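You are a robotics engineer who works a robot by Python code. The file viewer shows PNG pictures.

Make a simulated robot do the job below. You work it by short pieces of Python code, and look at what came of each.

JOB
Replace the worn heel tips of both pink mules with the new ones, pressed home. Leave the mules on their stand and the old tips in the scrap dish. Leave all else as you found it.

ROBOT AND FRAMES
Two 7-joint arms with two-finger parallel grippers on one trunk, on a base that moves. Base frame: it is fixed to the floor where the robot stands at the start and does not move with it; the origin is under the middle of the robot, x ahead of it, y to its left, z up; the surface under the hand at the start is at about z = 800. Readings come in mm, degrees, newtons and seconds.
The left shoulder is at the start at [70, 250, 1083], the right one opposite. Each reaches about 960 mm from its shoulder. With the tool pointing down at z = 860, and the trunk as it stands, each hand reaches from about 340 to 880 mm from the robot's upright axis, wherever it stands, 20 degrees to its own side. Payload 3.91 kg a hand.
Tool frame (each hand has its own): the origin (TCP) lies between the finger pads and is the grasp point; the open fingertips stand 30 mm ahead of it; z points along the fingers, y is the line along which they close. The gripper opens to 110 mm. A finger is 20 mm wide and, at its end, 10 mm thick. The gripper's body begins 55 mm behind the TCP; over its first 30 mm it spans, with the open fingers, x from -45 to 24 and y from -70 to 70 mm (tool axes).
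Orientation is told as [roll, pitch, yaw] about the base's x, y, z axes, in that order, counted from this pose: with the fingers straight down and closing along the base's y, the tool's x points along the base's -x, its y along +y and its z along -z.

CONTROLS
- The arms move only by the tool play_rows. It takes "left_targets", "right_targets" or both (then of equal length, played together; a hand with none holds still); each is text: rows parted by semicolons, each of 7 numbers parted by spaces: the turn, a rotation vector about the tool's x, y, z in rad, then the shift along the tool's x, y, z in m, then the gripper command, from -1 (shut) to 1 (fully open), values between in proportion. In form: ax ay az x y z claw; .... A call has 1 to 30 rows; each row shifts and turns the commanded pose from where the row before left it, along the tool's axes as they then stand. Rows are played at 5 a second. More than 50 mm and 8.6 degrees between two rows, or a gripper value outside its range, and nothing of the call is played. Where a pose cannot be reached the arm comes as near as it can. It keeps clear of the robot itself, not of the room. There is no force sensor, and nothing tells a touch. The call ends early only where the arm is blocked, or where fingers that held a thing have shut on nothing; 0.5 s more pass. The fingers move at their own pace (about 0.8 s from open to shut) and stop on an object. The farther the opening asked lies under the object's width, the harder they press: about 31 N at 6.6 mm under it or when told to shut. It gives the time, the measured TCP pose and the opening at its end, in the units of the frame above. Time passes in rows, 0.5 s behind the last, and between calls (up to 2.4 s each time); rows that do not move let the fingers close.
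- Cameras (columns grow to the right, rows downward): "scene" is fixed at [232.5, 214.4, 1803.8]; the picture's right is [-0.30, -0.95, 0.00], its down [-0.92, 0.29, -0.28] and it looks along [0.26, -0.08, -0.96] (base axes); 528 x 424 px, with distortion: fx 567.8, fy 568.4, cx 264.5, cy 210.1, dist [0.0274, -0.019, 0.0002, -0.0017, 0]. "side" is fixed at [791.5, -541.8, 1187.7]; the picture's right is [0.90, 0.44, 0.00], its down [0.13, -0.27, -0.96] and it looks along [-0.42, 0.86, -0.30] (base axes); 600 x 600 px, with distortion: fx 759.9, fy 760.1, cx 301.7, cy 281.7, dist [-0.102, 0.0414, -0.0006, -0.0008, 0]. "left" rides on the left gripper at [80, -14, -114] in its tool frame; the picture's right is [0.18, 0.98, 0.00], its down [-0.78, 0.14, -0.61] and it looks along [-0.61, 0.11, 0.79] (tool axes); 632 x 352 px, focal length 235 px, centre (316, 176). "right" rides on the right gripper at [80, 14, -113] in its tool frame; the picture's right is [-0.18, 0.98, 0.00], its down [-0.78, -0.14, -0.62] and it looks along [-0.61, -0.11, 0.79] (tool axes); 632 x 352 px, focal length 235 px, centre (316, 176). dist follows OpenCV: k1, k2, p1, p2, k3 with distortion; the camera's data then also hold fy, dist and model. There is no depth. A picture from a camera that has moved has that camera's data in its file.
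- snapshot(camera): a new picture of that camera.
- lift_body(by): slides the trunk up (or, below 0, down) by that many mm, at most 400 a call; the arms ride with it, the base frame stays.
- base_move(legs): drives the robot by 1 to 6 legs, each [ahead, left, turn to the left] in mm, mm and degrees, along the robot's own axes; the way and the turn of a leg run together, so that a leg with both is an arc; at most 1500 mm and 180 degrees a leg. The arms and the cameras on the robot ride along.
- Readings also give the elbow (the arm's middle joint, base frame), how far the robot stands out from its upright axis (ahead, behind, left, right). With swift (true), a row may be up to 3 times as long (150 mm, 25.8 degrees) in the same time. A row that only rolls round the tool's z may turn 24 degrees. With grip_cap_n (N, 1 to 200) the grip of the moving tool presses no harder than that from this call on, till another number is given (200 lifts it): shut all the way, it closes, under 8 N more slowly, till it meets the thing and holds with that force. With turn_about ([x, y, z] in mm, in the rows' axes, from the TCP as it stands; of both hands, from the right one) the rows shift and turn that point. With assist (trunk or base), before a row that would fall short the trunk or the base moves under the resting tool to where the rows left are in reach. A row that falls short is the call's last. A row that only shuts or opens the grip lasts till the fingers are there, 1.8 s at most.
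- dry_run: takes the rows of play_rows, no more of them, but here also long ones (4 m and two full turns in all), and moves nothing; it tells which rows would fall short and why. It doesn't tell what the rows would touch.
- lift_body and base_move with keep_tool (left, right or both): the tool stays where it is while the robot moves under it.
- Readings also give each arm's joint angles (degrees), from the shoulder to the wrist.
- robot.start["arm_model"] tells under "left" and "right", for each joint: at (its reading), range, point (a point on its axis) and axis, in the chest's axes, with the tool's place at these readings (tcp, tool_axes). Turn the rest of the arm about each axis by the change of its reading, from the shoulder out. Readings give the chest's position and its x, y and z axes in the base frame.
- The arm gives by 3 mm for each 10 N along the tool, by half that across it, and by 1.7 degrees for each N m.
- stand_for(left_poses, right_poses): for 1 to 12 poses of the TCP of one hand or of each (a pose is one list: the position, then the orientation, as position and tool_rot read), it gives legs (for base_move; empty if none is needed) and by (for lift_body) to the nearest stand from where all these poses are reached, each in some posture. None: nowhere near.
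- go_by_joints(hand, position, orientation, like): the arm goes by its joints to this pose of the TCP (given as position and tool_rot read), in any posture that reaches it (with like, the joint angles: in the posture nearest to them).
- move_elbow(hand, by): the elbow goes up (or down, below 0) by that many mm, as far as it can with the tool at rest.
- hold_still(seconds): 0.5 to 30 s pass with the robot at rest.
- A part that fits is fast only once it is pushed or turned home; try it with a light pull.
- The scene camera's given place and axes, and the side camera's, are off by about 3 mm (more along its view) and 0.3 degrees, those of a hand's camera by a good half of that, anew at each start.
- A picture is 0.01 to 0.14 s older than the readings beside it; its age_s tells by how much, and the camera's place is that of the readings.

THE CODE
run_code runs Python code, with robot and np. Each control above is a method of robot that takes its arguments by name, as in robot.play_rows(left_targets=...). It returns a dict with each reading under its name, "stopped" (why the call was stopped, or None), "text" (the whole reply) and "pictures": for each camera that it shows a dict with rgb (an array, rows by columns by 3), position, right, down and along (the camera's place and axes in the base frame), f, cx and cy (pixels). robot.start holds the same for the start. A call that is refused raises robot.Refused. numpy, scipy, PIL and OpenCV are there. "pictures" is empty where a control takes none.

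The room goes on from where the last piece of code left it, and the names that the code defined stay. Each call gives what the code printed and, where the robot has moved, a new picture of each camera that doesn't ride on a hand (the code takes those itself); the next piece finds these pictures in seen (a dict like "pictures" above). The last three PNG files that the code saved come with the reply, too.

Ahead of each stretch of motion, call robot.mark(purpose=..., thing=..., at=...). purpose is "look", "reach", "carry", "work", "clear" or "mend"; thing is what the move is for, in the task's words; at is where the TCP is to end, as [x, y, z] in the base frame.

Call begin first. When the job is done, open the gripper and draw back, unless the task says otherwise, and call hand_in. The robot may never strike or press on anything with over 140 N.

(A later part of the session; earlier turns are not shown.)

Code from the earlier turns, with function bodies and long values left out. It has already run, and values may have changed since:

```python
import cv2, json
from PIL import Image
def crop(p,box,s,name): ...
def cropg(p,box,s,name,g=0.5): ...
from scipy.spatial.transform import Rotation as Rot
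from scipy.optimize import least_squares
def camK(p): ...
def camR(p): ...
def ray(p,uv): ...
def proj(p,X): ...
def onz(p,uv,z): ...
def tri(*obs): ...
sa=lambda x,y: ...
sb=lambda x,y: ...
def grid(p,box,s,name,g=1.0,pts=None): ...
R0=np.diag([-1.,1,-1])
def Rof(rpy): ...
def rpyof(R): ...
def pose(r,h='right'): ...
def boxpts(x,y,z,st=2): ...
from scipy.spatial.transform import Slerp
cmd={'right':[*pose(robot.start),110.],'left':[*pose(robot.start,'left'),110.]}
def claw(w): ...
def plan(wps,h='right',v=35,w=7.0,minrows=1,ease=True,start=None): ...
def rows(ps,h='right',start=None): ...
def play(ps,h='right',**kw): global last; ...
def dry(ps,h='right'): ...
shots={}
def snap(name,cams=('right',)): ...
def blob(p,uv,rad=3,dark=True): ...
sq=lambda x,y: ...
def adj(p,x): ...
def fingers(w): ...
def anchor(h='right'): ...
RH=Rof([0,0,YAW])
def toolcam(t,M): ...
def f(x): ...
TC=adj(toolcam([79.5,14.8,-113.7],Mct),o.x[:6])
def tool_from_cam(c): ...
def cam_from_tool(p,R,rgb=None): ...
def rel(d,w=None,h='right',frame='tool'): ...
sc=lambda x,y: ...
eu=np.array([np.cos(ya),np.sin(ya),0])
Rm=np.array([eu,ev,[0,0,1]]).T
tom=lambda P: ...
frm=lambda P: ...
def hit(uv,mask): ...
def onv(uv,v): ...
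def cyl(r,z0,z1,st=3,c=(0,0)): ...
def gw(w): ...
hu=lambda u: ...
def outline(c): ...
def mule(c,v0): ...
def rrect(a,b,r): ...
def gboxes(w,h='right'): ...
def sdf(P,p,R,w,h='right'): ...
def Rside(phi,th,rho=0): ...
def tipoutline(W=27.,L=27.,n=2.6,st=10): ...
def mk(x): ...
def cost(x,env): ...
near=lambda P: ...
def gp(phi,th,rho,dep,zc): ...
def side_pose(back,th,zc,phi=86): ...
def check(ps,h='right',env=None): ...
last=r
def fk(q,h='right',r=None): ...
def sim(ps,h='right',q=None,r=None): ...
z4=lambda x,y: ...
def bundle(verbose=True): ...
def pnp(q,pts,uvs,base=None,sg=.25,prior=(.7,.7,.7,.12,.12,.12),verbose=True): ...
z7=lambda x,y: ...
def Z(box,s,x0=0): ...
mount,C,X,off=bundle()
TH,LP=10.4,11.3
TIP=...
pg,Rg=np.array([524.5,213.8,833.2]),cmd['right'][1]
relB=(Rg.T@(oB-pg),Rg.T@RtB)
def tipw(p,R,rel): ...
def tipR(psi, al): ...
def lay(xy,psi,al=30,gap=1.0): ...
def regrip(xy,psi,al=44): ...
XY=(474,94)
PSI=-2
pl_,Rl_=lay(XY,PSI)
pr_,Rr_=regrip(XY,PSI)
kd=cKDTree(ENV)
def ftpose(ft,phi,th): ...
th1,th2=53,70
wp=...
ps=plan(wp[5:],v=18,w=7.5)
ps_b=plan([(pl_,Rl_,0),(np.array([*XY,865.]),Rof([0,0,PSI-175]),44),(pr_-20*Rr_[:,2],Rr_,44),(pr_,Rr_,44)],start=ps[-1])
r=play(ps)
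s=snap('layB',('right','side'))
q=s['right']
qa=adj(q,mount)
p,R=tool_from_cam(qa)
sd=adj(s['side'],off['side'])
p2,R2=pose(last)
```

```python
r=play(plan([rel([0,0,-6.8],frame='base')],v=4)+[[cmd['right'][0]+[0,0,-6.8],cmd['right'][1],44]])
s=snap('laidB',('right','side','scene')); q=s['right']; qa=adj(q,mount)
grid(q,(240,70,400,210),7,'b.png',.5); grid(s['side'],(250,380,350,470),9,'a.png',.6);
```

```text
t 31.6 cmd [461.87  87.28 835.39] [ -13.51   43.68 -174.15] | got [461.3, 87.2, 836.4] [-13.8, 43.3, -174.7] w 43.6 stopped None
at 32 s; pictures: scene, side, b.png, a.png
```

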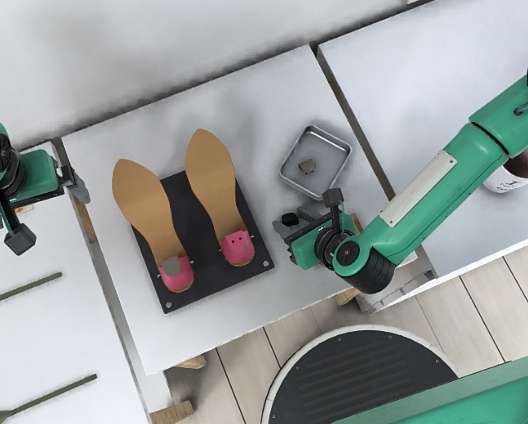

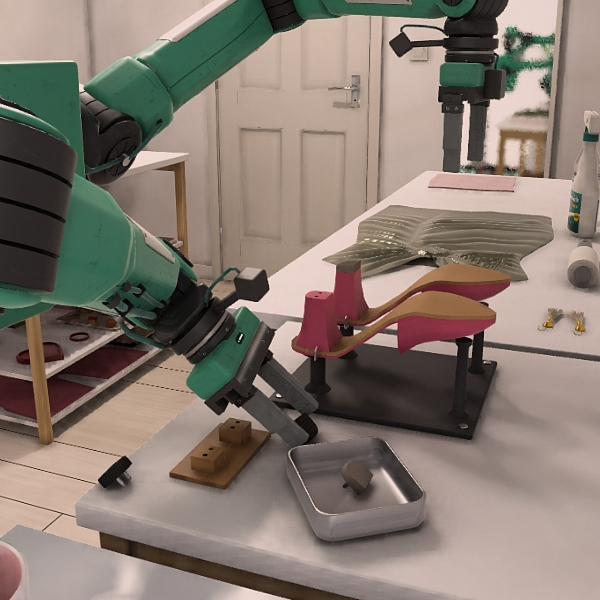

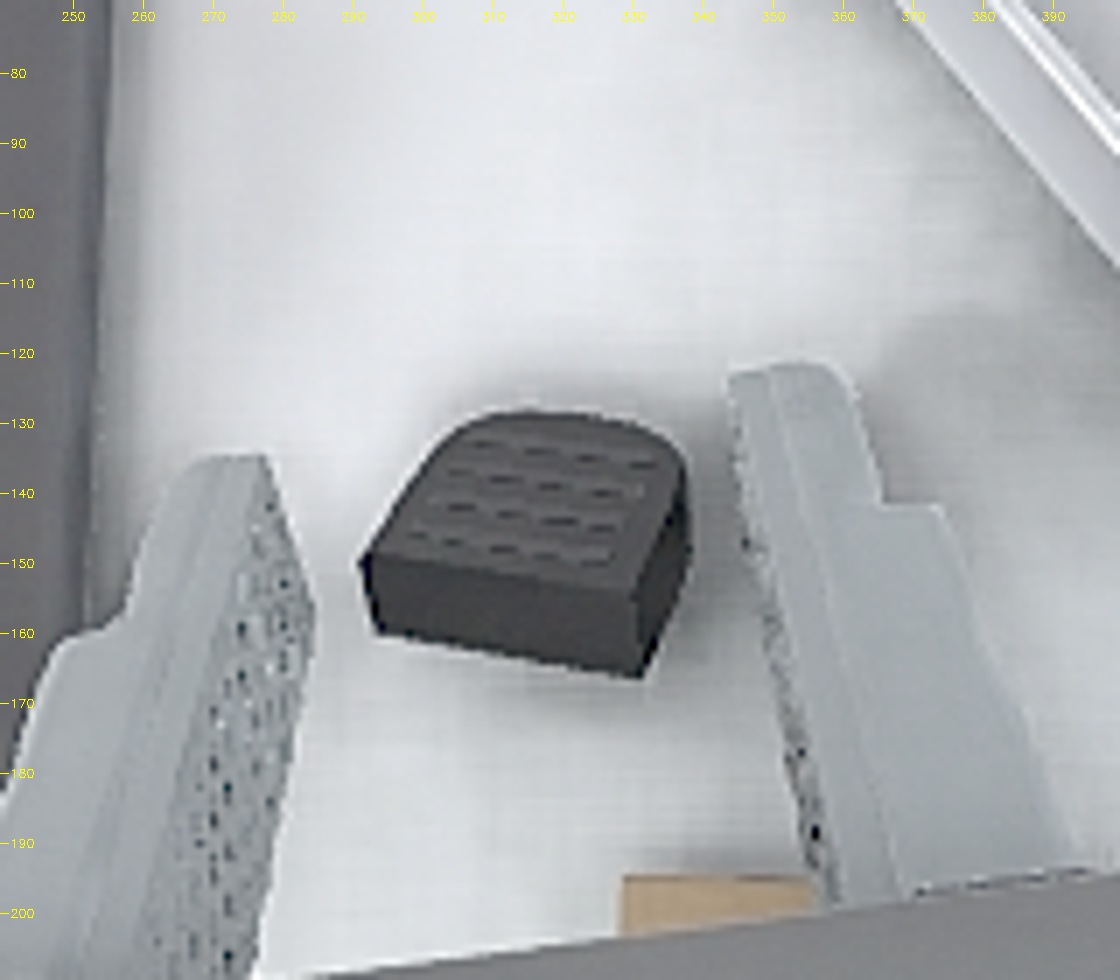

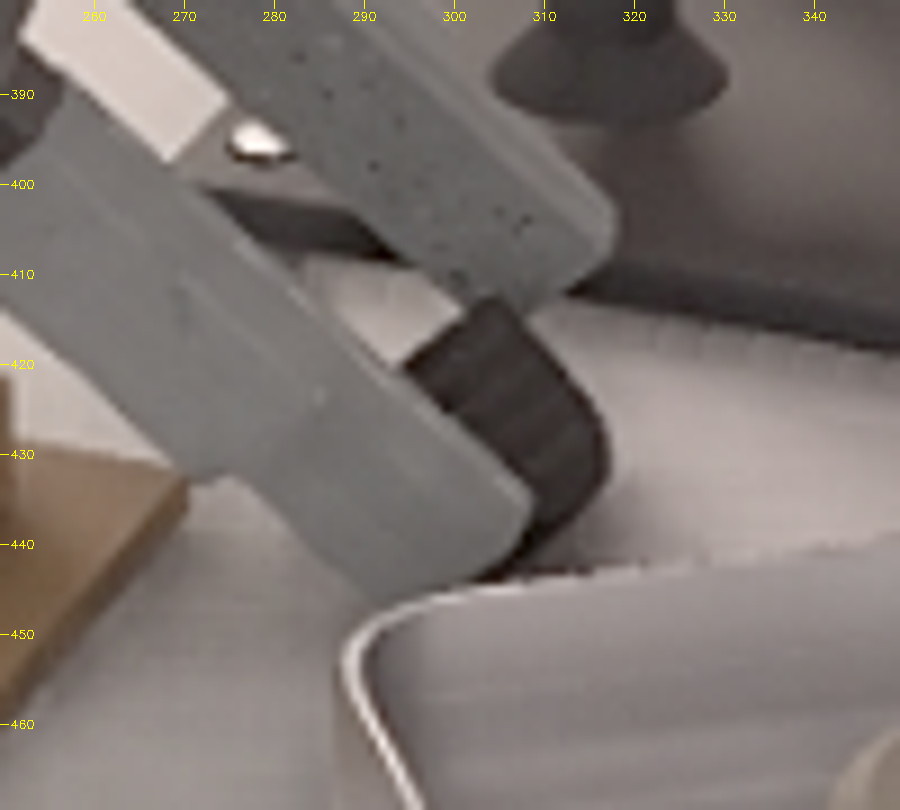

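```python
from scipy.ndimage import map_coordinates
from scipy.spatial import ConvexHull
shape=dict(W=27.,L=25.,n=2.8,st=8.,TH=10.4)
def body(sh):
    o=tipoutline(sh['W'],sh['L'],sh['n'],sh['st']); o[:,0]+=12
    return np.vstack([np.c_[o,np.full(len(o),z)] for z in (0,sh['TH'])])
def hull(c,P):
    uv=proj(c,P); return uv[ConvexHull(uv).vertices]
def edges(c,P,rad=3.,step=1.,thr=6,sign=1):
    H=hull(c,P); H=np.vstack([H,H[:1]]); d=np.diff(H,axis=0); L=np.linalg.norm(d,axis=1); s=np.r_[0,np.cumsum(L)]
    g=c['rgb'].astype(float).mean(2); out=[]
    for t in np.arange(0,s[-1],step):
        i=min(np.searchsorted(s,t,'right')-1,len(L)-1); a=H[i]+d[i]*(t-s[i])/L[i]; e=d[i]/L[i]; n=np.array([e[1],-e[0]])
        k=np.arange(-rad,rad+.01,.1); v=0
        if not(rad+1<a[0]<g.shape[1]-rad-2 and rad+1<a[1]<g.shape[0]-rad-2): continue
        for j in (-.7,0,.7):
            Q=a+j*e+k[:,None]*n; x0,y0=max(int(a[0])-12,0),max(int(a[1])-12,0)
            v=v+map_coordinates(g[y0:y0+25,x0:x0+25],[Q[:,1]-y0,Q[:,0]-x0],order=3,mode='nearest')/3
        gr=sign*np.gradient(v,.1); j=np.argmax(gr)
        if gr[j]>thr and 1<j<len(k)-2: out.append(a+k[j]*n)
    return np.array(out)
def hdist(c,P,E):
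    H=hull(c,P); d=np.roll(H,-1,0)-H; L=np.linalg.norm(d,axis=1); k=L>1e-6; H,d,L=H[k],d[k],L[k]; n=np.c_[d[:,1],-d[:,0]]/L[:,None]
    return ((E[:,None,:]-H[None])*n[None]).sum(2).max(1)
def show(c,P,E,s=9,g=.5,m=14):
    H=hull(c,P); box=(max(0,int(H[:,0].min())-m),max(0,int(H[:,1].min())-m),int(H[:,0].max())+m,int(H[:,1].max())+m)
    s=max(1,620//max(box[2]-box[0],box[3]-box[1])); im=grid(c,box,s,None,g,P)
    for e in E: cv2.circle(im,(int((e[0]-box[0]+.5)*s),int((e[1]-box[1]+.5)*s)),1,(255,0,0),-1)
    o=np.zeros((620,620,3),np.uint8); o[:im.shape[0],:im.shape[1]]=im; return o
def fitpose(views,o,Rt,sh=None,prior=(5,5,5,10,10,10),rads=(4,2,1.5),slack=0,extra=None):
    Bd=body(sh or shape); x=np.zeros(6+2*len(views))
    W=lambda x:Bd@(Rot.from_rotvec(np.radians(x[3:6])).as_matrix()@Rt).T+o+x[:3]
    sl=np.broadcast_to(slack,len(views))+1e-3
    def sv(x,i): c=dict(views[i]); c['cx']+=x[6+2*i]; c['cy']+=x[7+2*i]; return c
    for rad in rads:
        Es=[edges(sv(x,i),W(x),rad) for i in range(len(views))]
        f=lambda x:np.concatenate([x[:6]/prior,x[6:]/np.repeat(sl,2)]+[hdist(sv(x,i),W(x),E)/.4 for i,E in enumerate(Es)]+([extra(o+x[:3],Rot.from_rotvec(np.radians(x[3:6])).as_matrix()@Rt)] if extra else []))
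        r=least_squares(f,x,loss='soft_l1',f_scale=1,diff_step=None,x_scale=1.); x=r.x
    sd=np.sqrt(np.diag(np.linalg.inv(r.jac.T@r.jac)))
    print('d',x,'sd',sd[:6],'rms',[round(float(np.median(np.abs(hdist(sv(x,i),W(x),E)))),2) for i,E in enumerate(Es)])
    Image.fromarray(np.hstack([show(sv(x,i),W(x),E) for i,E in enumerate(Es)])).save('fit.png')
    return o+x[:3],Rot.from_rotvec(np.radians(x[3:6])).as_matrix()@Rt
def tinfo(o,Rt):
    n=Rt[:,2]; T=TIP@Rt.T+o
    print('tip',o,'tilt',np.degrees(np.arccos(abs(n[2]))).round(1),'az of tread',np.degrees(np.arctan2(n[1],n[0])).round(1),'flat edge slope',np.degrees(np.arcsin(Rt[2,1])).round(1),'zmin body/pins',T[:86,2].min().round(1),T[86:,2].min().round(1))
Rt=tipR(PSI,44); o=np.array([XY[0]+2.5,XY[1],809.])
o,Rt=fitpose([qa],o,Rt,prior=(5,5,.7,3,3,10)); tinfo(o,Rt)
```

```text
d [-2.67 -0.67  3.67 -1.48 -3.94 -2.57 -0.   -0.  ] sd [0.12 0.18 0.52 0.76 0.54 0.32] rms [0.22]
tip [473.83  93.33 812.67] tilt 40.0 az of tread -3.1 flat edge slope 1.2 zmin body/pins 804.3 803.0
at 32 s; pictures: fit.png
```

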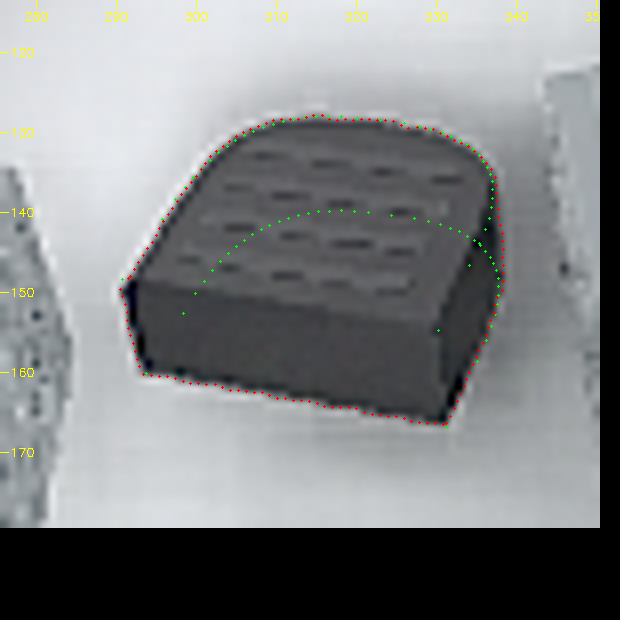

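```python
XY=(474.5,93.3); PSI=-3
pr_,Rr_=regrip(XY,PSI,43)
p,R=tool_from_cam(qa); p2,R2=pose(last); cmd['right']=[(p+p2)/2,Slerp([0,1],Rot.from_matrix([R,R2]))(.5).as_matrix(),44]
p0,Rc=cmd['right'][:2]; sl=Slerp([0,1],Rot.from_matrix([Rc,Rr_])); ft0=p0+30*Rc[:,2]
def ftp(ft,R,w): return (np.array(ft,float)-30*R[:,2],R,w)
ps=plan([ftp(ft0+[-2,0,14],sl(.05).as_matrix(),44),ftp((478,93,840),sl(.5).as_matrix(),44),(pr_-24*Rr_[:,2],Rr_,44)],v=20,w=7.8); check(ps)
dry(ps+[[pr_,Rr_,44],[pr_+[0,0,150],Rof([0,0,-120]),0],[np.array([444,199,985.]),RH,0]])
robot.mark(purpose='reach',thing='new heel tip, for a square grip',at=pr_.round(0).tolist())
r=play(ps); print(r['right_elbow'],r['right_joint angles'])
s=snap('preG',('right','side','scene')); q=s['right']; qb=adj(q,mount)
grid(q,(0,0,632,352),2,'b.png',.5); grid(s['side'],(250,380,350,470),9,'a.png',.6);
```

```text
clear [(13.1, 4), (20.7, 4), (24.7, 4), (28.3, 4), (30.7, 4), (30.0, 4), (29.5, 4), (28.8, 4), (27.9, 4), (26.3, 4), (23.9, 4), (20.4, 4), (17.0, 5), (15.0, 5)]
every row is in reach
t 34.8 cmd [511.23  91.38 850.13] [  0. -43. 177.] | got [512.1, 91.1, 849.9] [-0.2, -42.8, 177.3] w 43.6 stopped None
[467.1, -242.4, 1045.8] [85.2, 1.8, -97.1, 67.2, -52.1, 97.4, 68.2]
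at 35 s; pictures: scene, side, b.png, a.png
```

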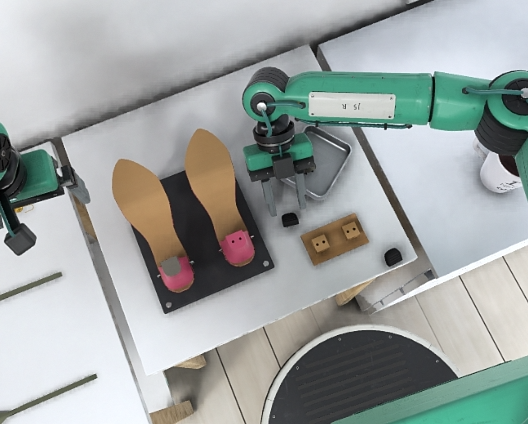

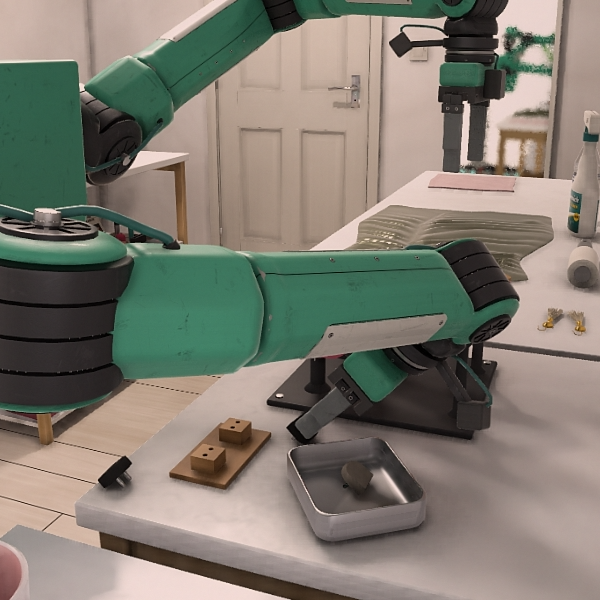

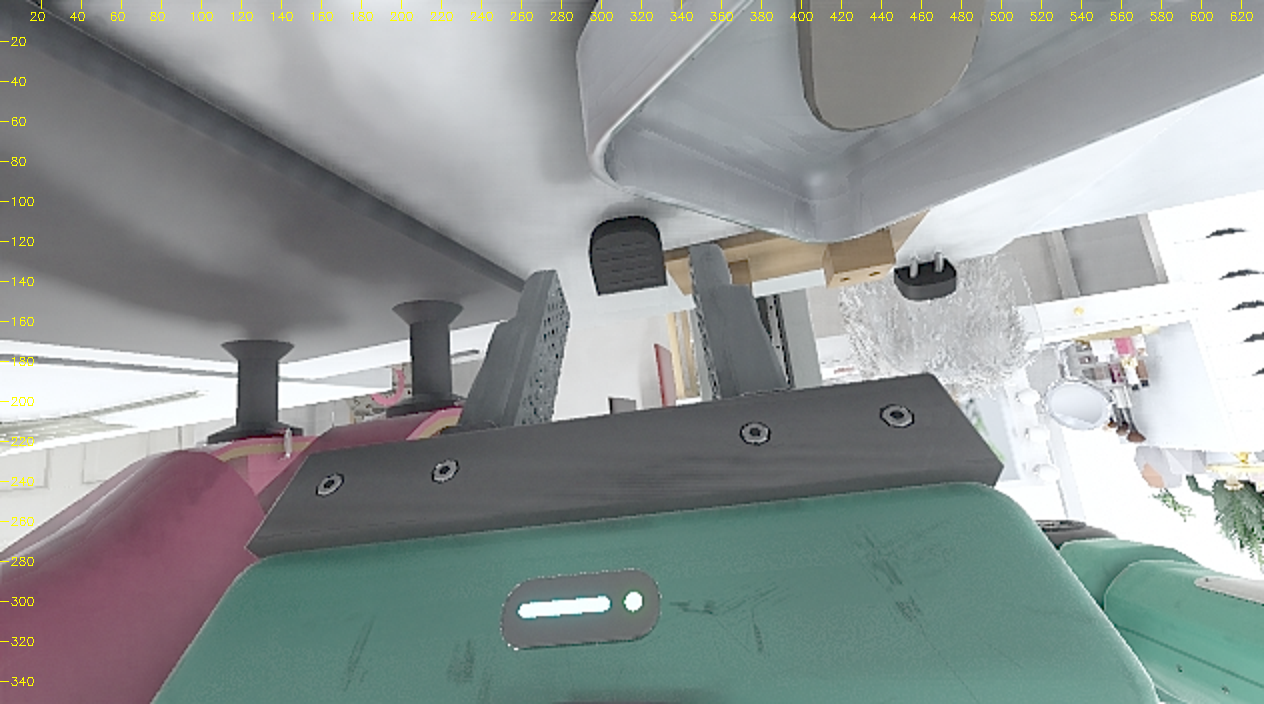

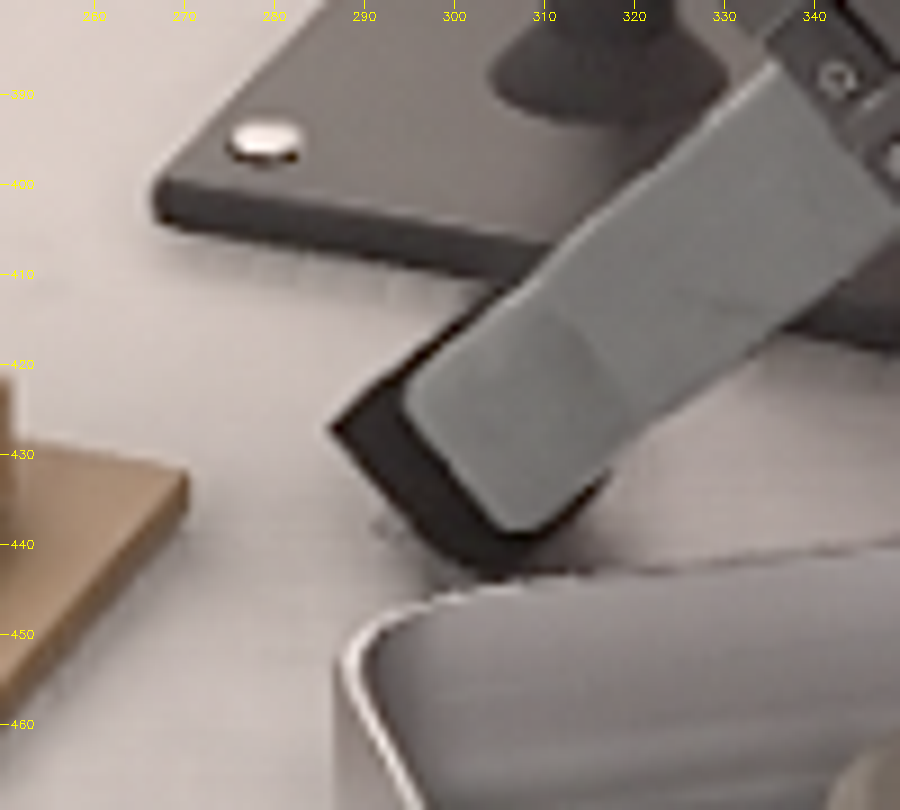

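```python
sc_=adj(s['scene'],off['scene'])
o,Rt=fitpose([qa,qb,sc_],np.array([474.5,93.3,809.5]),tipR(PSI,43),slack=[1,1,.3]); tinfo(o,Rt)
def fitshape(views,o,Rt,slack,keys=('W','L','n','st','TH')):
    x=np.zeros(6+2*len(views)+len(keys)); nv=len(views)
    shp=lambda x:{**shape,**{k:shape[k]+x[6+2*nv+i] for i,k in enumerate(keys)}}
    W=lambda x:body(shp(x))@(Rot.from_rotvec(np.radians(x[3:6])).as_matrix()@Rt).T+o+x[:3]
    def sv(x,i): c=dict(views[i]); c['cx']+=x[6+2*i]; c['cy']+=x[7+2*i]; return c
    for rad in (3,2,1.5):
        Es=[edges(sv(x,i),W(x),rad) for i in range(nv)]
        f=lambda x:np.concatenate([x[6:6+2*nv]/np.repeat(slack,2),x[6+2*nv:]/3]+[hdist(sv(x,i),W(x),E)/.4 for i,E in enumerate(Es)])
        r=least_squares(f,x,loss='soft_l1'); x=r.x
    print(x,np.sqrt(np.diag(np.linalg.inv(r.jac.T@r.jac))),[round(float(np.median(np.abs(hdist(sv(x,i),W(x),E)))),2) for i,E in enumerate(Es)])
    Image.fromarray(np.hstack([show(sv(x,i),W(x),E) for i,E in enumerate(Es)])).save('fit.png')
    return shp(x),o+x[:3],Rot.from_rotvec(np.radians(x[3:6])).as_matrix()@Rt
sh,o2,Rt2=fitshape([qa,qb,sc_],o,Rt,[1,1,.3]); print(sh); tinfo(o2,Rt2)
```

```text
d [ 4.63  0.37  3.   -0.14 -4.48 -2.   -0.61  7.58 -0.19 -2.26  0.1   2.68] sd [0.4  0.42 0.51 0.31 0.47 0.3 ] rms [0.21, 0.2, 0.11]
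tip [479.13  93.67 812.5 ] tilt 38.5 az of tread -5.2 flat edge slope -0.2 zmin body/pins 804.4 802.8
[-1.89 -0.18 -2.79 -0.94 -6.59  2.44 -0.73 -0.49 -0.33  0.72 -0.19  1.24
  0.17  1.08  0.22  0.17 -0.18] [0.71 0.49 0.82 0.38 0.73 0.59 0.72 1.05 0.63 0.89 0.25 0.44 0.16 0.3
 0.17 1.48 0.37] [0.45, 0.12, 0.27]
{'W': np.float64(27.171680183783483), 'L': np.float64(26.07860673635804), 'n': np.float64(3.0176131444425276), 'st': np.float64(8.169380021829673), 'TH': np.float64(10.219155004431082)}
tip [477.24  93.48 809.71] tilt 31.9 az of tread -2.0 flat edge slope 0.3 zmin body/pins 802.8 799.3
at 35 s; pictures: fit.png
```

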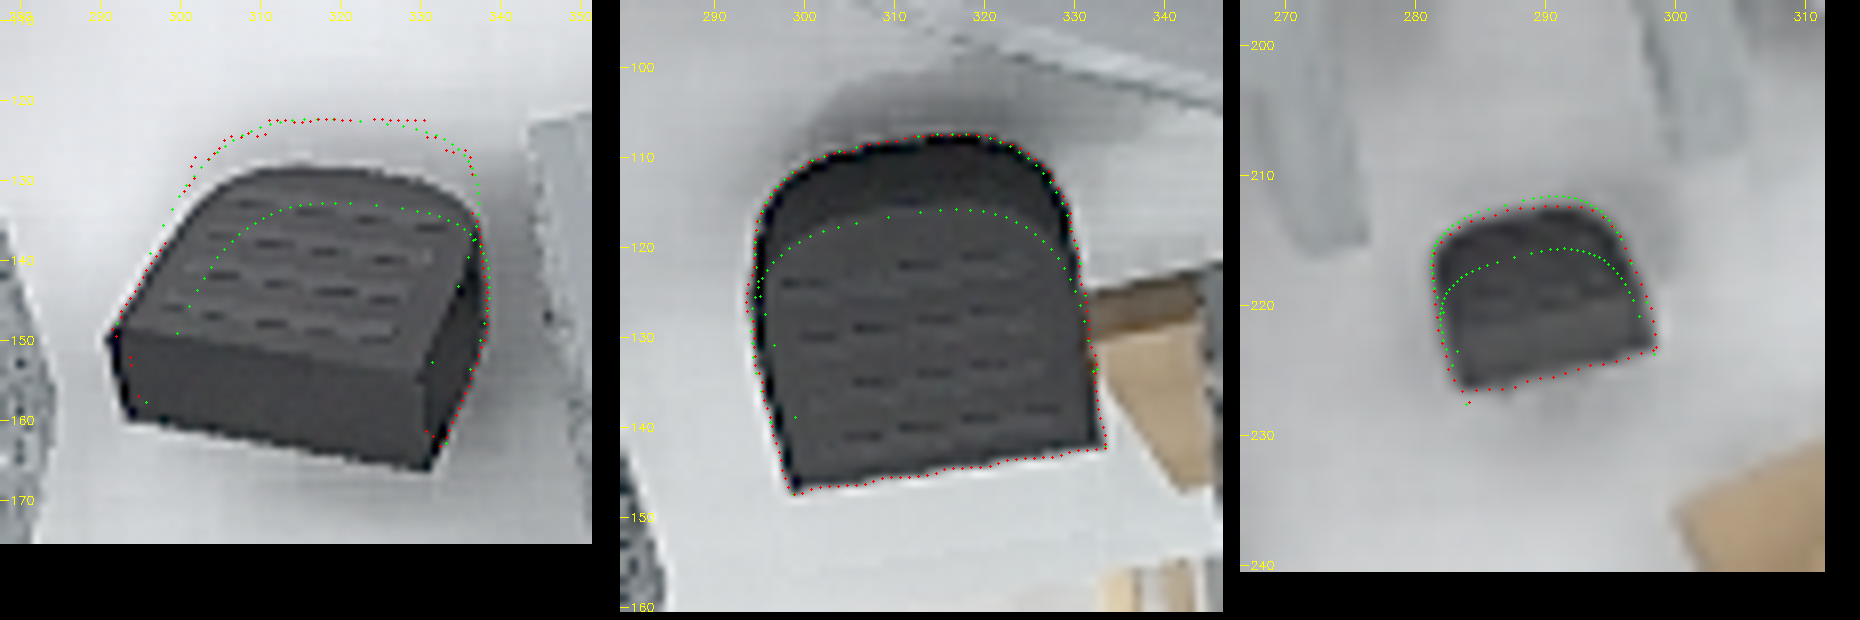

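```python
def fitm(views,o,Rt,slack,keys=(),init=None,rads=(4,2,1.5),extra=None,name='fit.png',rprior=20):
    nv=len(views); x=np.zeros(6+3*nv+len(keys))
    if init is not None: x[6:6+3*nv]=np.ravel(init)
    shp=lambda x:{**shape,**{k:shape[k]+x[6+3*nv+i] for i,k in enumerate(keys)}}
    RR=lambda x:Rot.from_rotvec(np.radians(x[3:6])).as_matrix()@Rt
    W=lambda x,i:body(shp(x))@RR(x).T+o+x[:3]+x[6+3*i:9+3*i]
    for rad in rads:
        Es=[edges(views[i],W(x,i),rad,thr=10) for i in range(nv)]
        f=lambda x:np.concatenate([x[3:6]/rprior,x[6:6+3*nv]/np.repeat(slack,3),x[6+3*nv:]/2]+[hdist(views[i],W(x,i),E)/.4 for i,E in enumerate(Es)]+([extra(o+x[:3],RR(x))] if extra else []))
        r=least_squares(f,x,loss='soft_l1'); x=r.x
    print('x',x,'\nsd',np.sqrt(np.diag(np.linalg.inv(r.jac.T@r.jac))),[round(float(np.median(np.abs(hdist(views[i],W(x,i),E)))),2) for i,E in enumerate(Es)])
    Image.fromarray(np.hstack([show(views[i],W(x,i),E) for i,E in enumerate(Es)])).save(name)
    return shp(x),o+x[:3],RR(x),x[6:6+3*nv].reshape(-1,3)
sh,o2,Rt2,dv=fitm([qa,qb,sc_],np.array([477,93.5,809.5]),tipR(-3,40),[1.5,1.5,.7],('L','n','st','TH'),init=[[-3.2,0,3.1],[0,0,.7],[-1.5,0,0]]); print(sh); tinfo(o2,Rt2)
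Image.fromarray(np.hstack([grid(shots[k]['scene'],(270,200,310,240),14,None,.6) for k in ('laidB','preG')])).save('a.png')
Image.fromarray(np.hstack([grid(adj(shots[k]['side'],off['side']),(275,400,325,450),12,None,.6,body(sh)@Rt2.T+o2) for k in ('laidB','preG')])).save('b.png')
```

```text
x [-2.45  0.98  2.86 -0.15 -0.94 -1.47 -0.61 -0.89  0.84  3.15 -0.75 -1.33
 -0.18  0.35  0.06  0.71  0.06  3.64 -1.09] 
sd [0.75 0.72 1.46 0.28 0.44 0.27 0.75 0.74 1.4  0.96 0.72 1.42 0.67 0.7
 0.7  0.16 0.16 1.07 0.21] [0.1, 0.1, 0.15]
{'W': 27.0, 'L': np.float64(25.707738857625984), 'n': np.float64(2.863281570399294), 'st': np.float64(11.640444989580999), 'TH': np.float64(9.306271245120062)}
tip [474.55  94.48 812.36] tilt 39.1 az of tread -4.4 flat edge slope 0.1 zmin body/pins 804.2 802.7
at 35 s; pictures: fit.png, a.png, b.png
```

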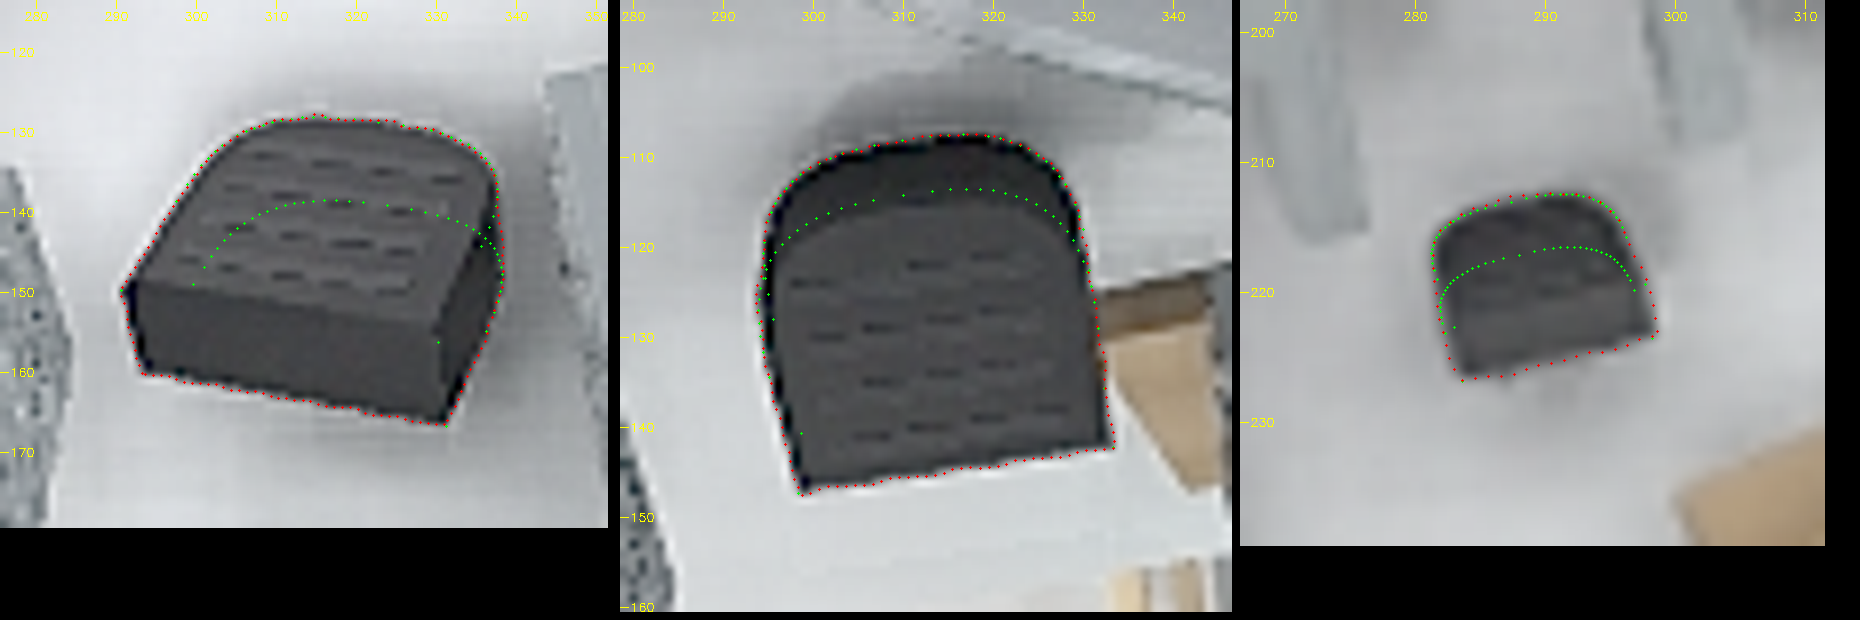

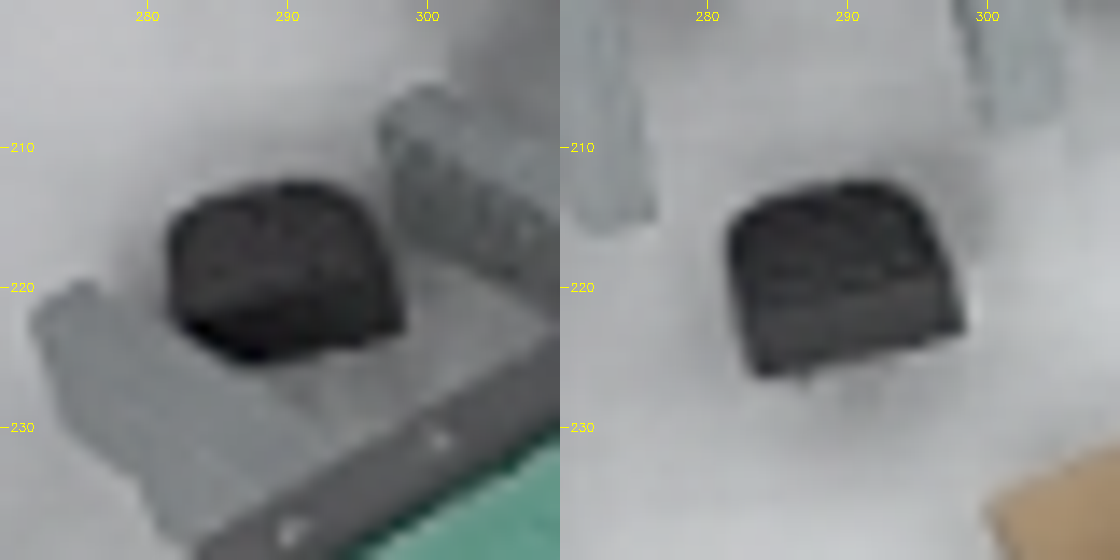

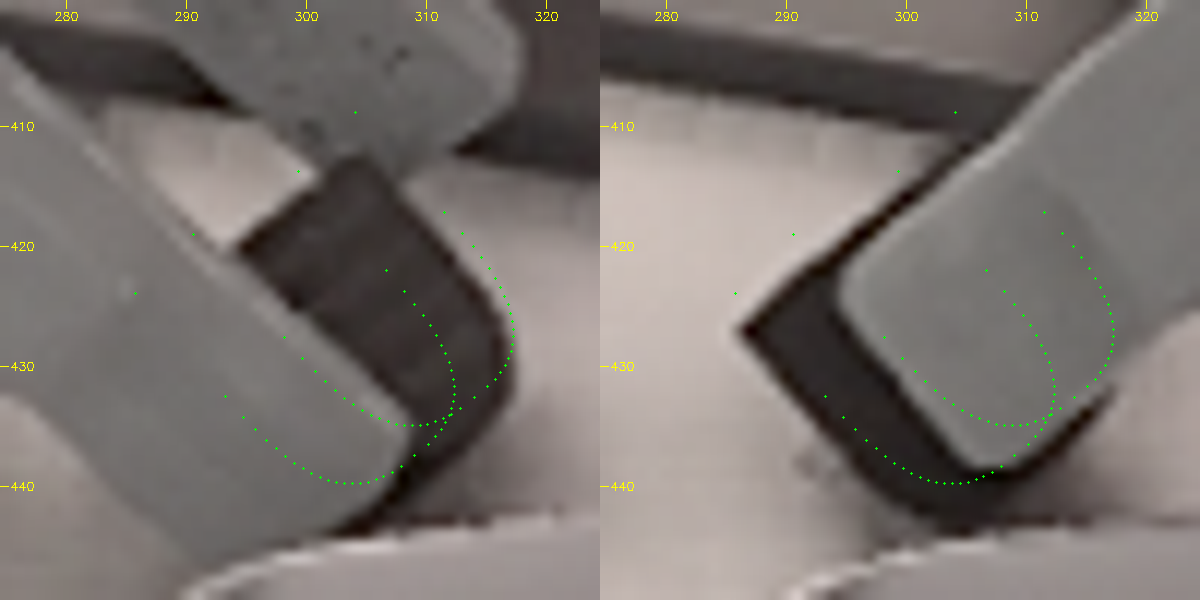

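```python
shape.update(sh); shape['W']=27.6; shape['L']=26.2; shape['TH']=9.8
sdA=adj(shots['preG']['side'],off['side'])
def ex(o,Rt):
    Bd=body(shape)@Rt.T+o
    c=Rt@np.array([12,shape['W']/2,0])+o
    return np.r_[(Bd[:,2].min()-800.2)/.5,(proj(sdA,c)[0]-(285.5,426.9))/.5]
sh,o2,Rt2,dv=fitm([qa,qb,sc_],np.array([474.5,94.3,809.3]),Rt2,[1.2,1.2,.7],('W','L','n','st','TH'),init=[[-.6,-.6,.5],[0,-.5,.7],[0,0,0]],extra=ex); print(sh); tinfo(o2,Rt2)
p,R=tool_from_cam(qb); print(p,rpyof(R)); print('tip in tool',R.T@(o2+dv[1]-p),Rot.from_matrix(R0@R.T@Rt2).as_rotvec(degrees=True))
Image.fromarray(np.hstack([grid(adj(shots[k]['side'],off['side']),(275,400,325,450),12,None,.6,np.vstack([body(sh)@Rt2.T+o2]+([fingers(43.6)@R.T+p] if k=='preG' else []))) for k in ('laidB','preG')])).save('b.png')
```

```text
x [-0.    0.11 -0.02  0.01 -0.08 -0.02 -0.23  0.29  0.72 -0.76 -0.09  0.49
  0.37  0.05  0.07  0.09  0.18  0.    0.   -0.42] 
sd [0.46 0.5  0.39 0.29 0.42 0.27 0.48 0.52 0.81 0.99 0.5  0.45 0.49 0.51
 0.69 0.16 0.22 0.14 0.97 0.2 ] [0.11, 0.1, 0.1]
{'W': np.float64(27.692184801787946), 'L': np.float64(26.378492967227967), 'n': np.float64(2.8652672314796512), 'st': np.float64(11.643020876445405), 'TH': np.float64(9.379628368168408)}
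tip [474.5   94.41 809.28] tilt 39.0 az of tread -4.4 flat edge slope 0.1 zmin body/pins 801.1 799.6
[512.09  91.92 849.85] [ -0.28 -43.18 177.13]
tip in tool [-0.59 -0.21 55.52] [-0.73  4.21 -1.26]
at 35 s; pictures: fit.png, b.png
```

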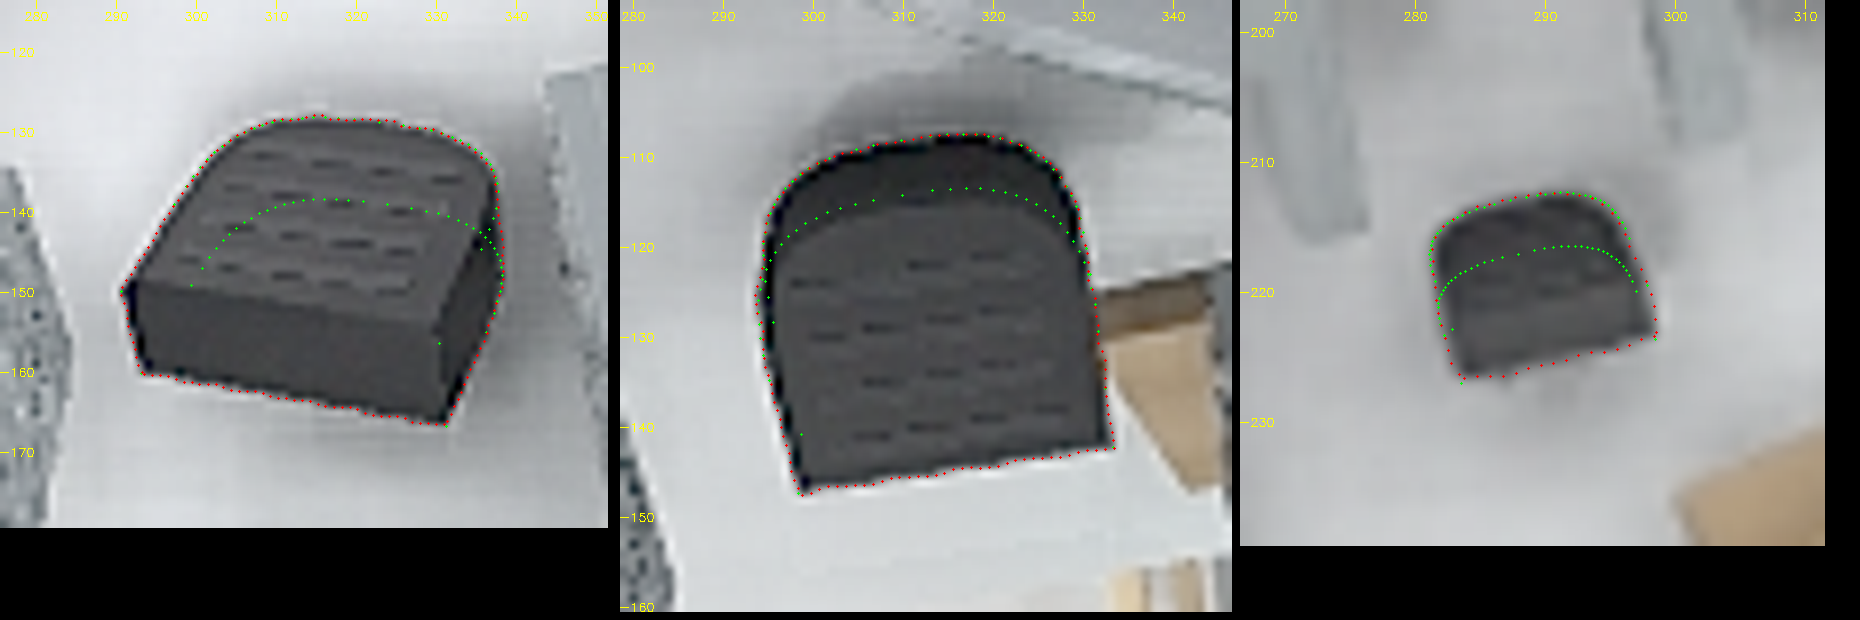

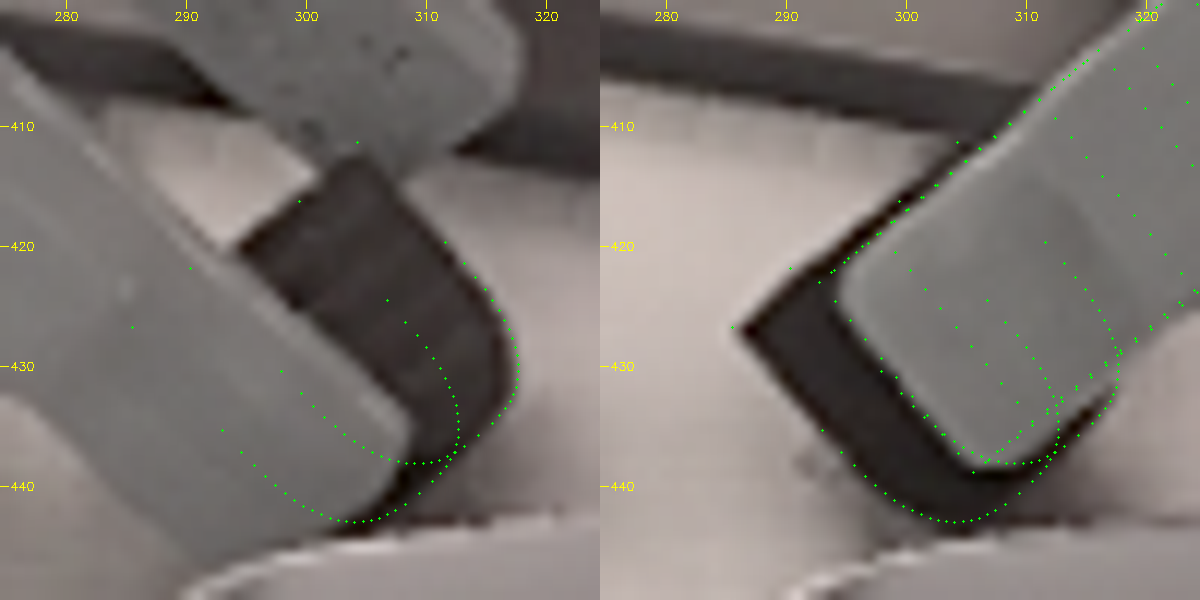

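```python
shape.update(sh); shape['tp']=0.3
def body(sh):
    o=tipoutline(sh['W'],sh['L'],sh['n'],sh['st']); o[:,0]+=12
    o2=o*(1-sh['tp']/13.5)
    return np.vstack([np.c_[o,np.zeros(len(o))],np.c_[o2,np.full(len(o),sh['TH'])]])
def inner(c,P,rad,sign=-1,thr=2.5):
    E=edges(c,P[43:],rad,thr=thr,sign=sign)
    if len(E)==0: return np.zeros((0,2))
    return E[hdist(c,P,E)<-3.2]
def fitm(views,o,Rt,slack,keys=(),init=None,rads=(3,2.5,1.5),extra=None,name='fit.png',rprior=20,inn=(),mask=None,verbose=True):
    nv=len(views); x=np.zeros(6+3*nv+len(keys))
    if init is not None: x[6:6+3*nv]=np.ravel(init)
    shp=lambda x:{**shape,**{k:float(shape[k]+x[6+3*nv+i]) for i,k in enumerate(keys)}}
    RR=lambda x:Rot.from_rotvec(np.radians(x[3:6])).as_matrix()@Rt
    W=lambda x,i:body(shp(x))@RR(x).T+o+x[:3]+x[6+3*i:9+3*i]
    for rad in rads:
        Es=[edges(views[i],W(x,i),rad,thr=10) for i in range(nv)]
        if mask: Es=[E[mask(i,E)] for i,E in enumerate(Es)]
        Is=[inner(views[i],W(x,i),rad) if i in inn else np.zeros((0,2)) for i in range(nv)]
        f=lambda x:np.concatenate([x[3:6]/rprior,x[6:6+3*nv]/np.repeat(slack,3),x[6+3*nv:]/2]+[hdist(views[i],W(x,i),E)/.4 for i,E in enumerate(Es)]+[hdist(views[i],W(x,i)[43:],E)/.4 for i,E in enumerate(Is) if len(E)]+([extra(o+x[:3],RR(x),shp(x))] if extra else []))
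        r=least_squares(f,x,loss='soft_l1'); x=r.x
    if verbose: print('x',x,'\nsd',np.sqrt(np.diag(np.linalg.inv(r.jac.T@r.jac))),[round(float(np.median(np.abs(hdist(views[i],W(x,i),E)))),2) for i,E in enumerate(Es)],[len(E) for E in Is])
    Image.fromarray(np.hstack([show(views[i],W(x,i),np.vstack([E,Is[i]])) for i,E in enumerate(Es)])).save(name)
    return shp(x),o+x[:3],RR(x),x[6:6+3*nv].reshape(-1,3)
def ex(o,Rt,sh):
    Bd=body(sh)@Rt.T+o
    c=Rt@np.array([12,sh['W']/2,0])+o
    return np.r_[(Bd[:,2].min()-800.2)/.5,(proj(sdA,c)[0]-(285.5,426.9))/.5]
sh,o2,Rt2,dv=fitm([qa,qb,sc_],o2,Rt2,[1.2,1.2,.7],('W','L','n','st','TH','tp'),init=dv,extra=ex,inn=(0,1)); print(sh); tinfo(o2,Rt2)
print('tip in tool',R.T@(o2+dv[1]-p),Rot.from_matrix(R0@R.T@Rt2).as_rotvec(degrees=True))
```

```text
x [-0.07 -0.05 -0.04 -0.39  1.05  0.26 -0.24  0.45  0.24 -0.62  0.02  0.46
  0.27  0.02  0.08  0.3  -0.33  0.01  0.28  1.08  0.28] 
sd [0.44 0.5  0.38 0.25 0.22 0.21 0.46 0.52 0.77 0.92 0.5  0.45 0.47 0.51
 0.69 0.17 0.2  0.14 0.98 0.12 0.06] [0.18, 0.11, 0.1] [48, 31, 0]
{'W': 27.991829972511464, 'L': 26.049296471483142, 'n': 2.874696682733426, 'st': 11.921489894531655, 'TH': 10.461699103226005, 'tp': 0.5829647306553554}
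tip [474.43  94.36 809.24] tilt 40.0 az of tread -3.6 flat edge slope 0.5 zmin body/pins 800.9 799.6
tip in tool [-0.49 -0.28 55.53] [-0.21  3.19 -1.36]
at 35 s; pictures: fit.png
```

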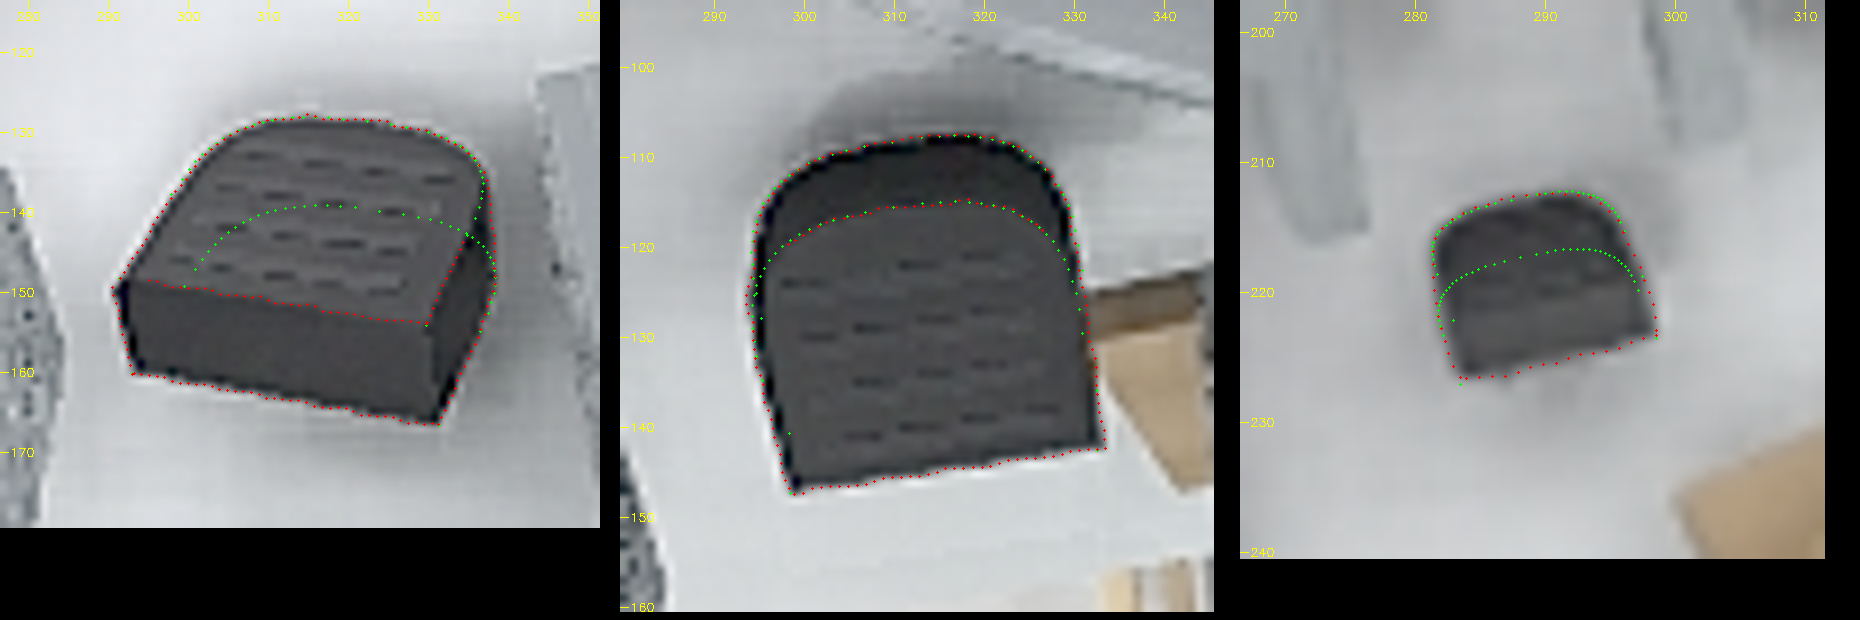

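```python
shape.update(sh)
ol=tipoutline(shape['W'],shape['L'],shape['n'],shape['st'])
TIP=np.vstack([body(shape)]+[cyl(1.4,-LP,-LP,1,(0,y)) for y in (-6.15,6.15)]+[cyl(2,-LP+2,0,2,(0,y)) for y in (-6.15,6.15)])
Rt3=tipR(-4.1,40); o3=o2+dv[1]
cmd['right']=[p,R,44]
pr_,Rr_=o3+Rt3@np.array([1,0,30.8]),Rt3@R0
ps=plan([(pr_-11*Rr_[:,2],Rr_,40),(pr_,Rr_,37)],v=8); check(ps)
r=play(ps)
s=snap('atG',('right','side')); qc=adj(s['right'],mount); p,R=tool_from_cam(qc)
_,o4,Rt4,dv4=fitm([qc],o3,Rt3,[.01],inn=(0,),rprior=.5)
print('tip in tool',R.T@(o4-p),Rot.from_matrix(R0@R.T@Rt4).as_rotvec(degrees=True))
```

```text
clear [(14.8, 5), (15.2, 4), (10.4, 4), (6.4, 7), (4.5, 7)]
t 36.1 cmd [492.79  93.02 833.93] [  0.  -40.  175.9] | got [491.1, 93.8, 834.1] [-0.2, -39.6, 175.9] w 37.6 stopped None
x [-0.08 -0.72 -0.75  0.1  -0.59 -0.02 -0.   -0.    0.  ] 
sd [0.28 0.06 0.11 0.24 0.31 0.31 0.01 0.01 0.01] [0.1] [37]
tip in tool [ 1.67  0.51 30.46] [0.1  0.46 0.07]
at 36 s; pictures: scene, side, fit.png
```

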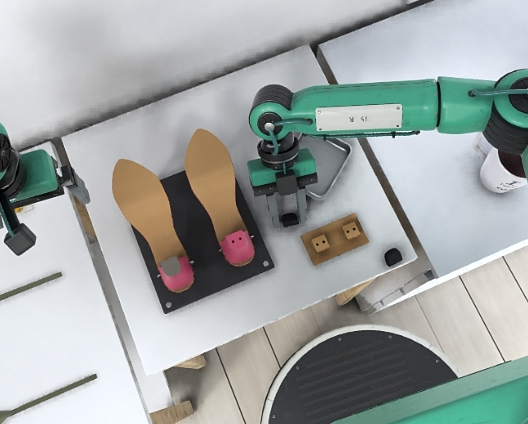

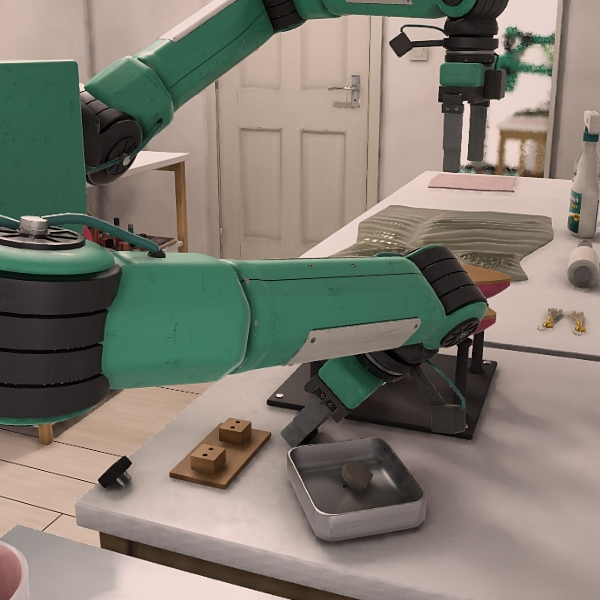

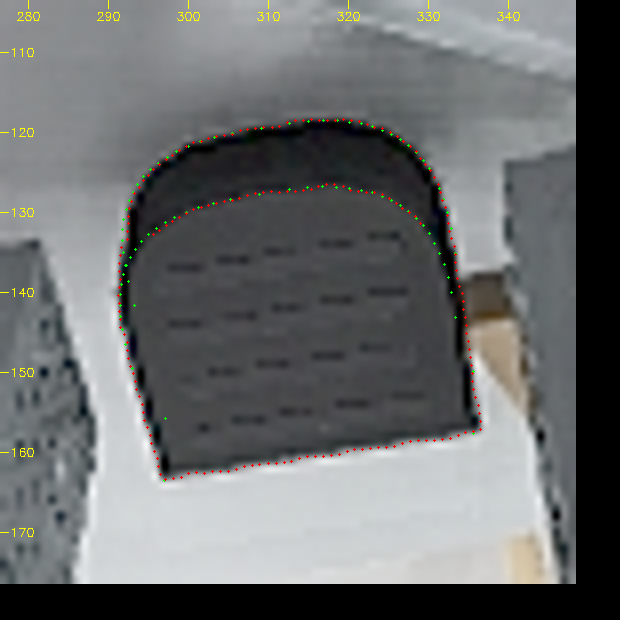

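```python
a=rel([0,.5,-.4]); r=play([a,[a[0],a[1],0]],grip_cap_n=20)
s=snap('gotG',('right',))
def incam(q): c=dict(TC); c['rgb']=q['rgb']; return c
def inhand(q,o=(1.6,0,30.8),rprior=1.):
    c=incam(q)
    _,o,Rt,_=fitm([c],np.array(o,float),R0,[.01],inn=(0,),rprior=rprior)
    print('tip in tool',o,Rot.from_matrix(R0@Rt).as_rotvec(degrees=True)); return o,Rt
oh,Rh=inhand(s['right'])
assert 25<last['right_width']<29.5
p,R=tool_from_cam(adj(s['right'],mount)); p2,R2=pose(last); cmd['right'][0]=(p+p2)/2
p0=cmd['right'][0]
ty=lambda a:Rot.from_euler('y',a,degrees=True).as_matrix()
HRc=(X['HR1']+X['HR2'])/2
hov=HRc+1.6*eu+[0,0,31+43]
ps=plan([(p0+[2,-1,25],Rr_,0),((485,92,925),ty(15)@Rof([0,0,-150]),0),((470,120,990),Rof([0,0,-90]),0),((450,180,1004),Rof([0,0,-15]),0),(hov,RH,0)],v=30,w=8.2); print(len(ps)); check(ps); dry(ps)
```

```text
t 37.2 cmd [493.01  92.5  834.24] [  0.  -40.  175.9] | got [491.9, 92.7, 833.6] [0.0, -39.7, 175.7] w 27.0 stopped None
x [-0.57 -0.67  0.16  2.06  0.44  2.08 -0.   -0.    0.  ] 
sd [0.2  0.06 0.32 0.47 0.36 0.38 0.01 0.01 0.01] [0.2] [33]
tip in tool [ 1.03 -0.67 30.96] [-2.06  0.44 -2.08]
27
clear [(20.4, 7), (22.6, 0), (23.8, 0), (36.9, 0), (54.8, 0), (58.3, 7), (61.8, 7), (66.6, 7), (68.0, 7), (66.7, 7), (66.4, 7), (66.6, 7), (66.9, 7), (66.8, 7), (66.6, 7), (63.6, 4), (59.3, 4), (55.3, 4), (52.3, 4), (50.7, 4), (50.8, 4), (51.6, 4), (52.0, 4), (51.5, 4), (48.7, 4), (46.1, 4), (44.9, 4)]
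every row is in reach
at 37 s; pictures: scene, side, fit.png
```

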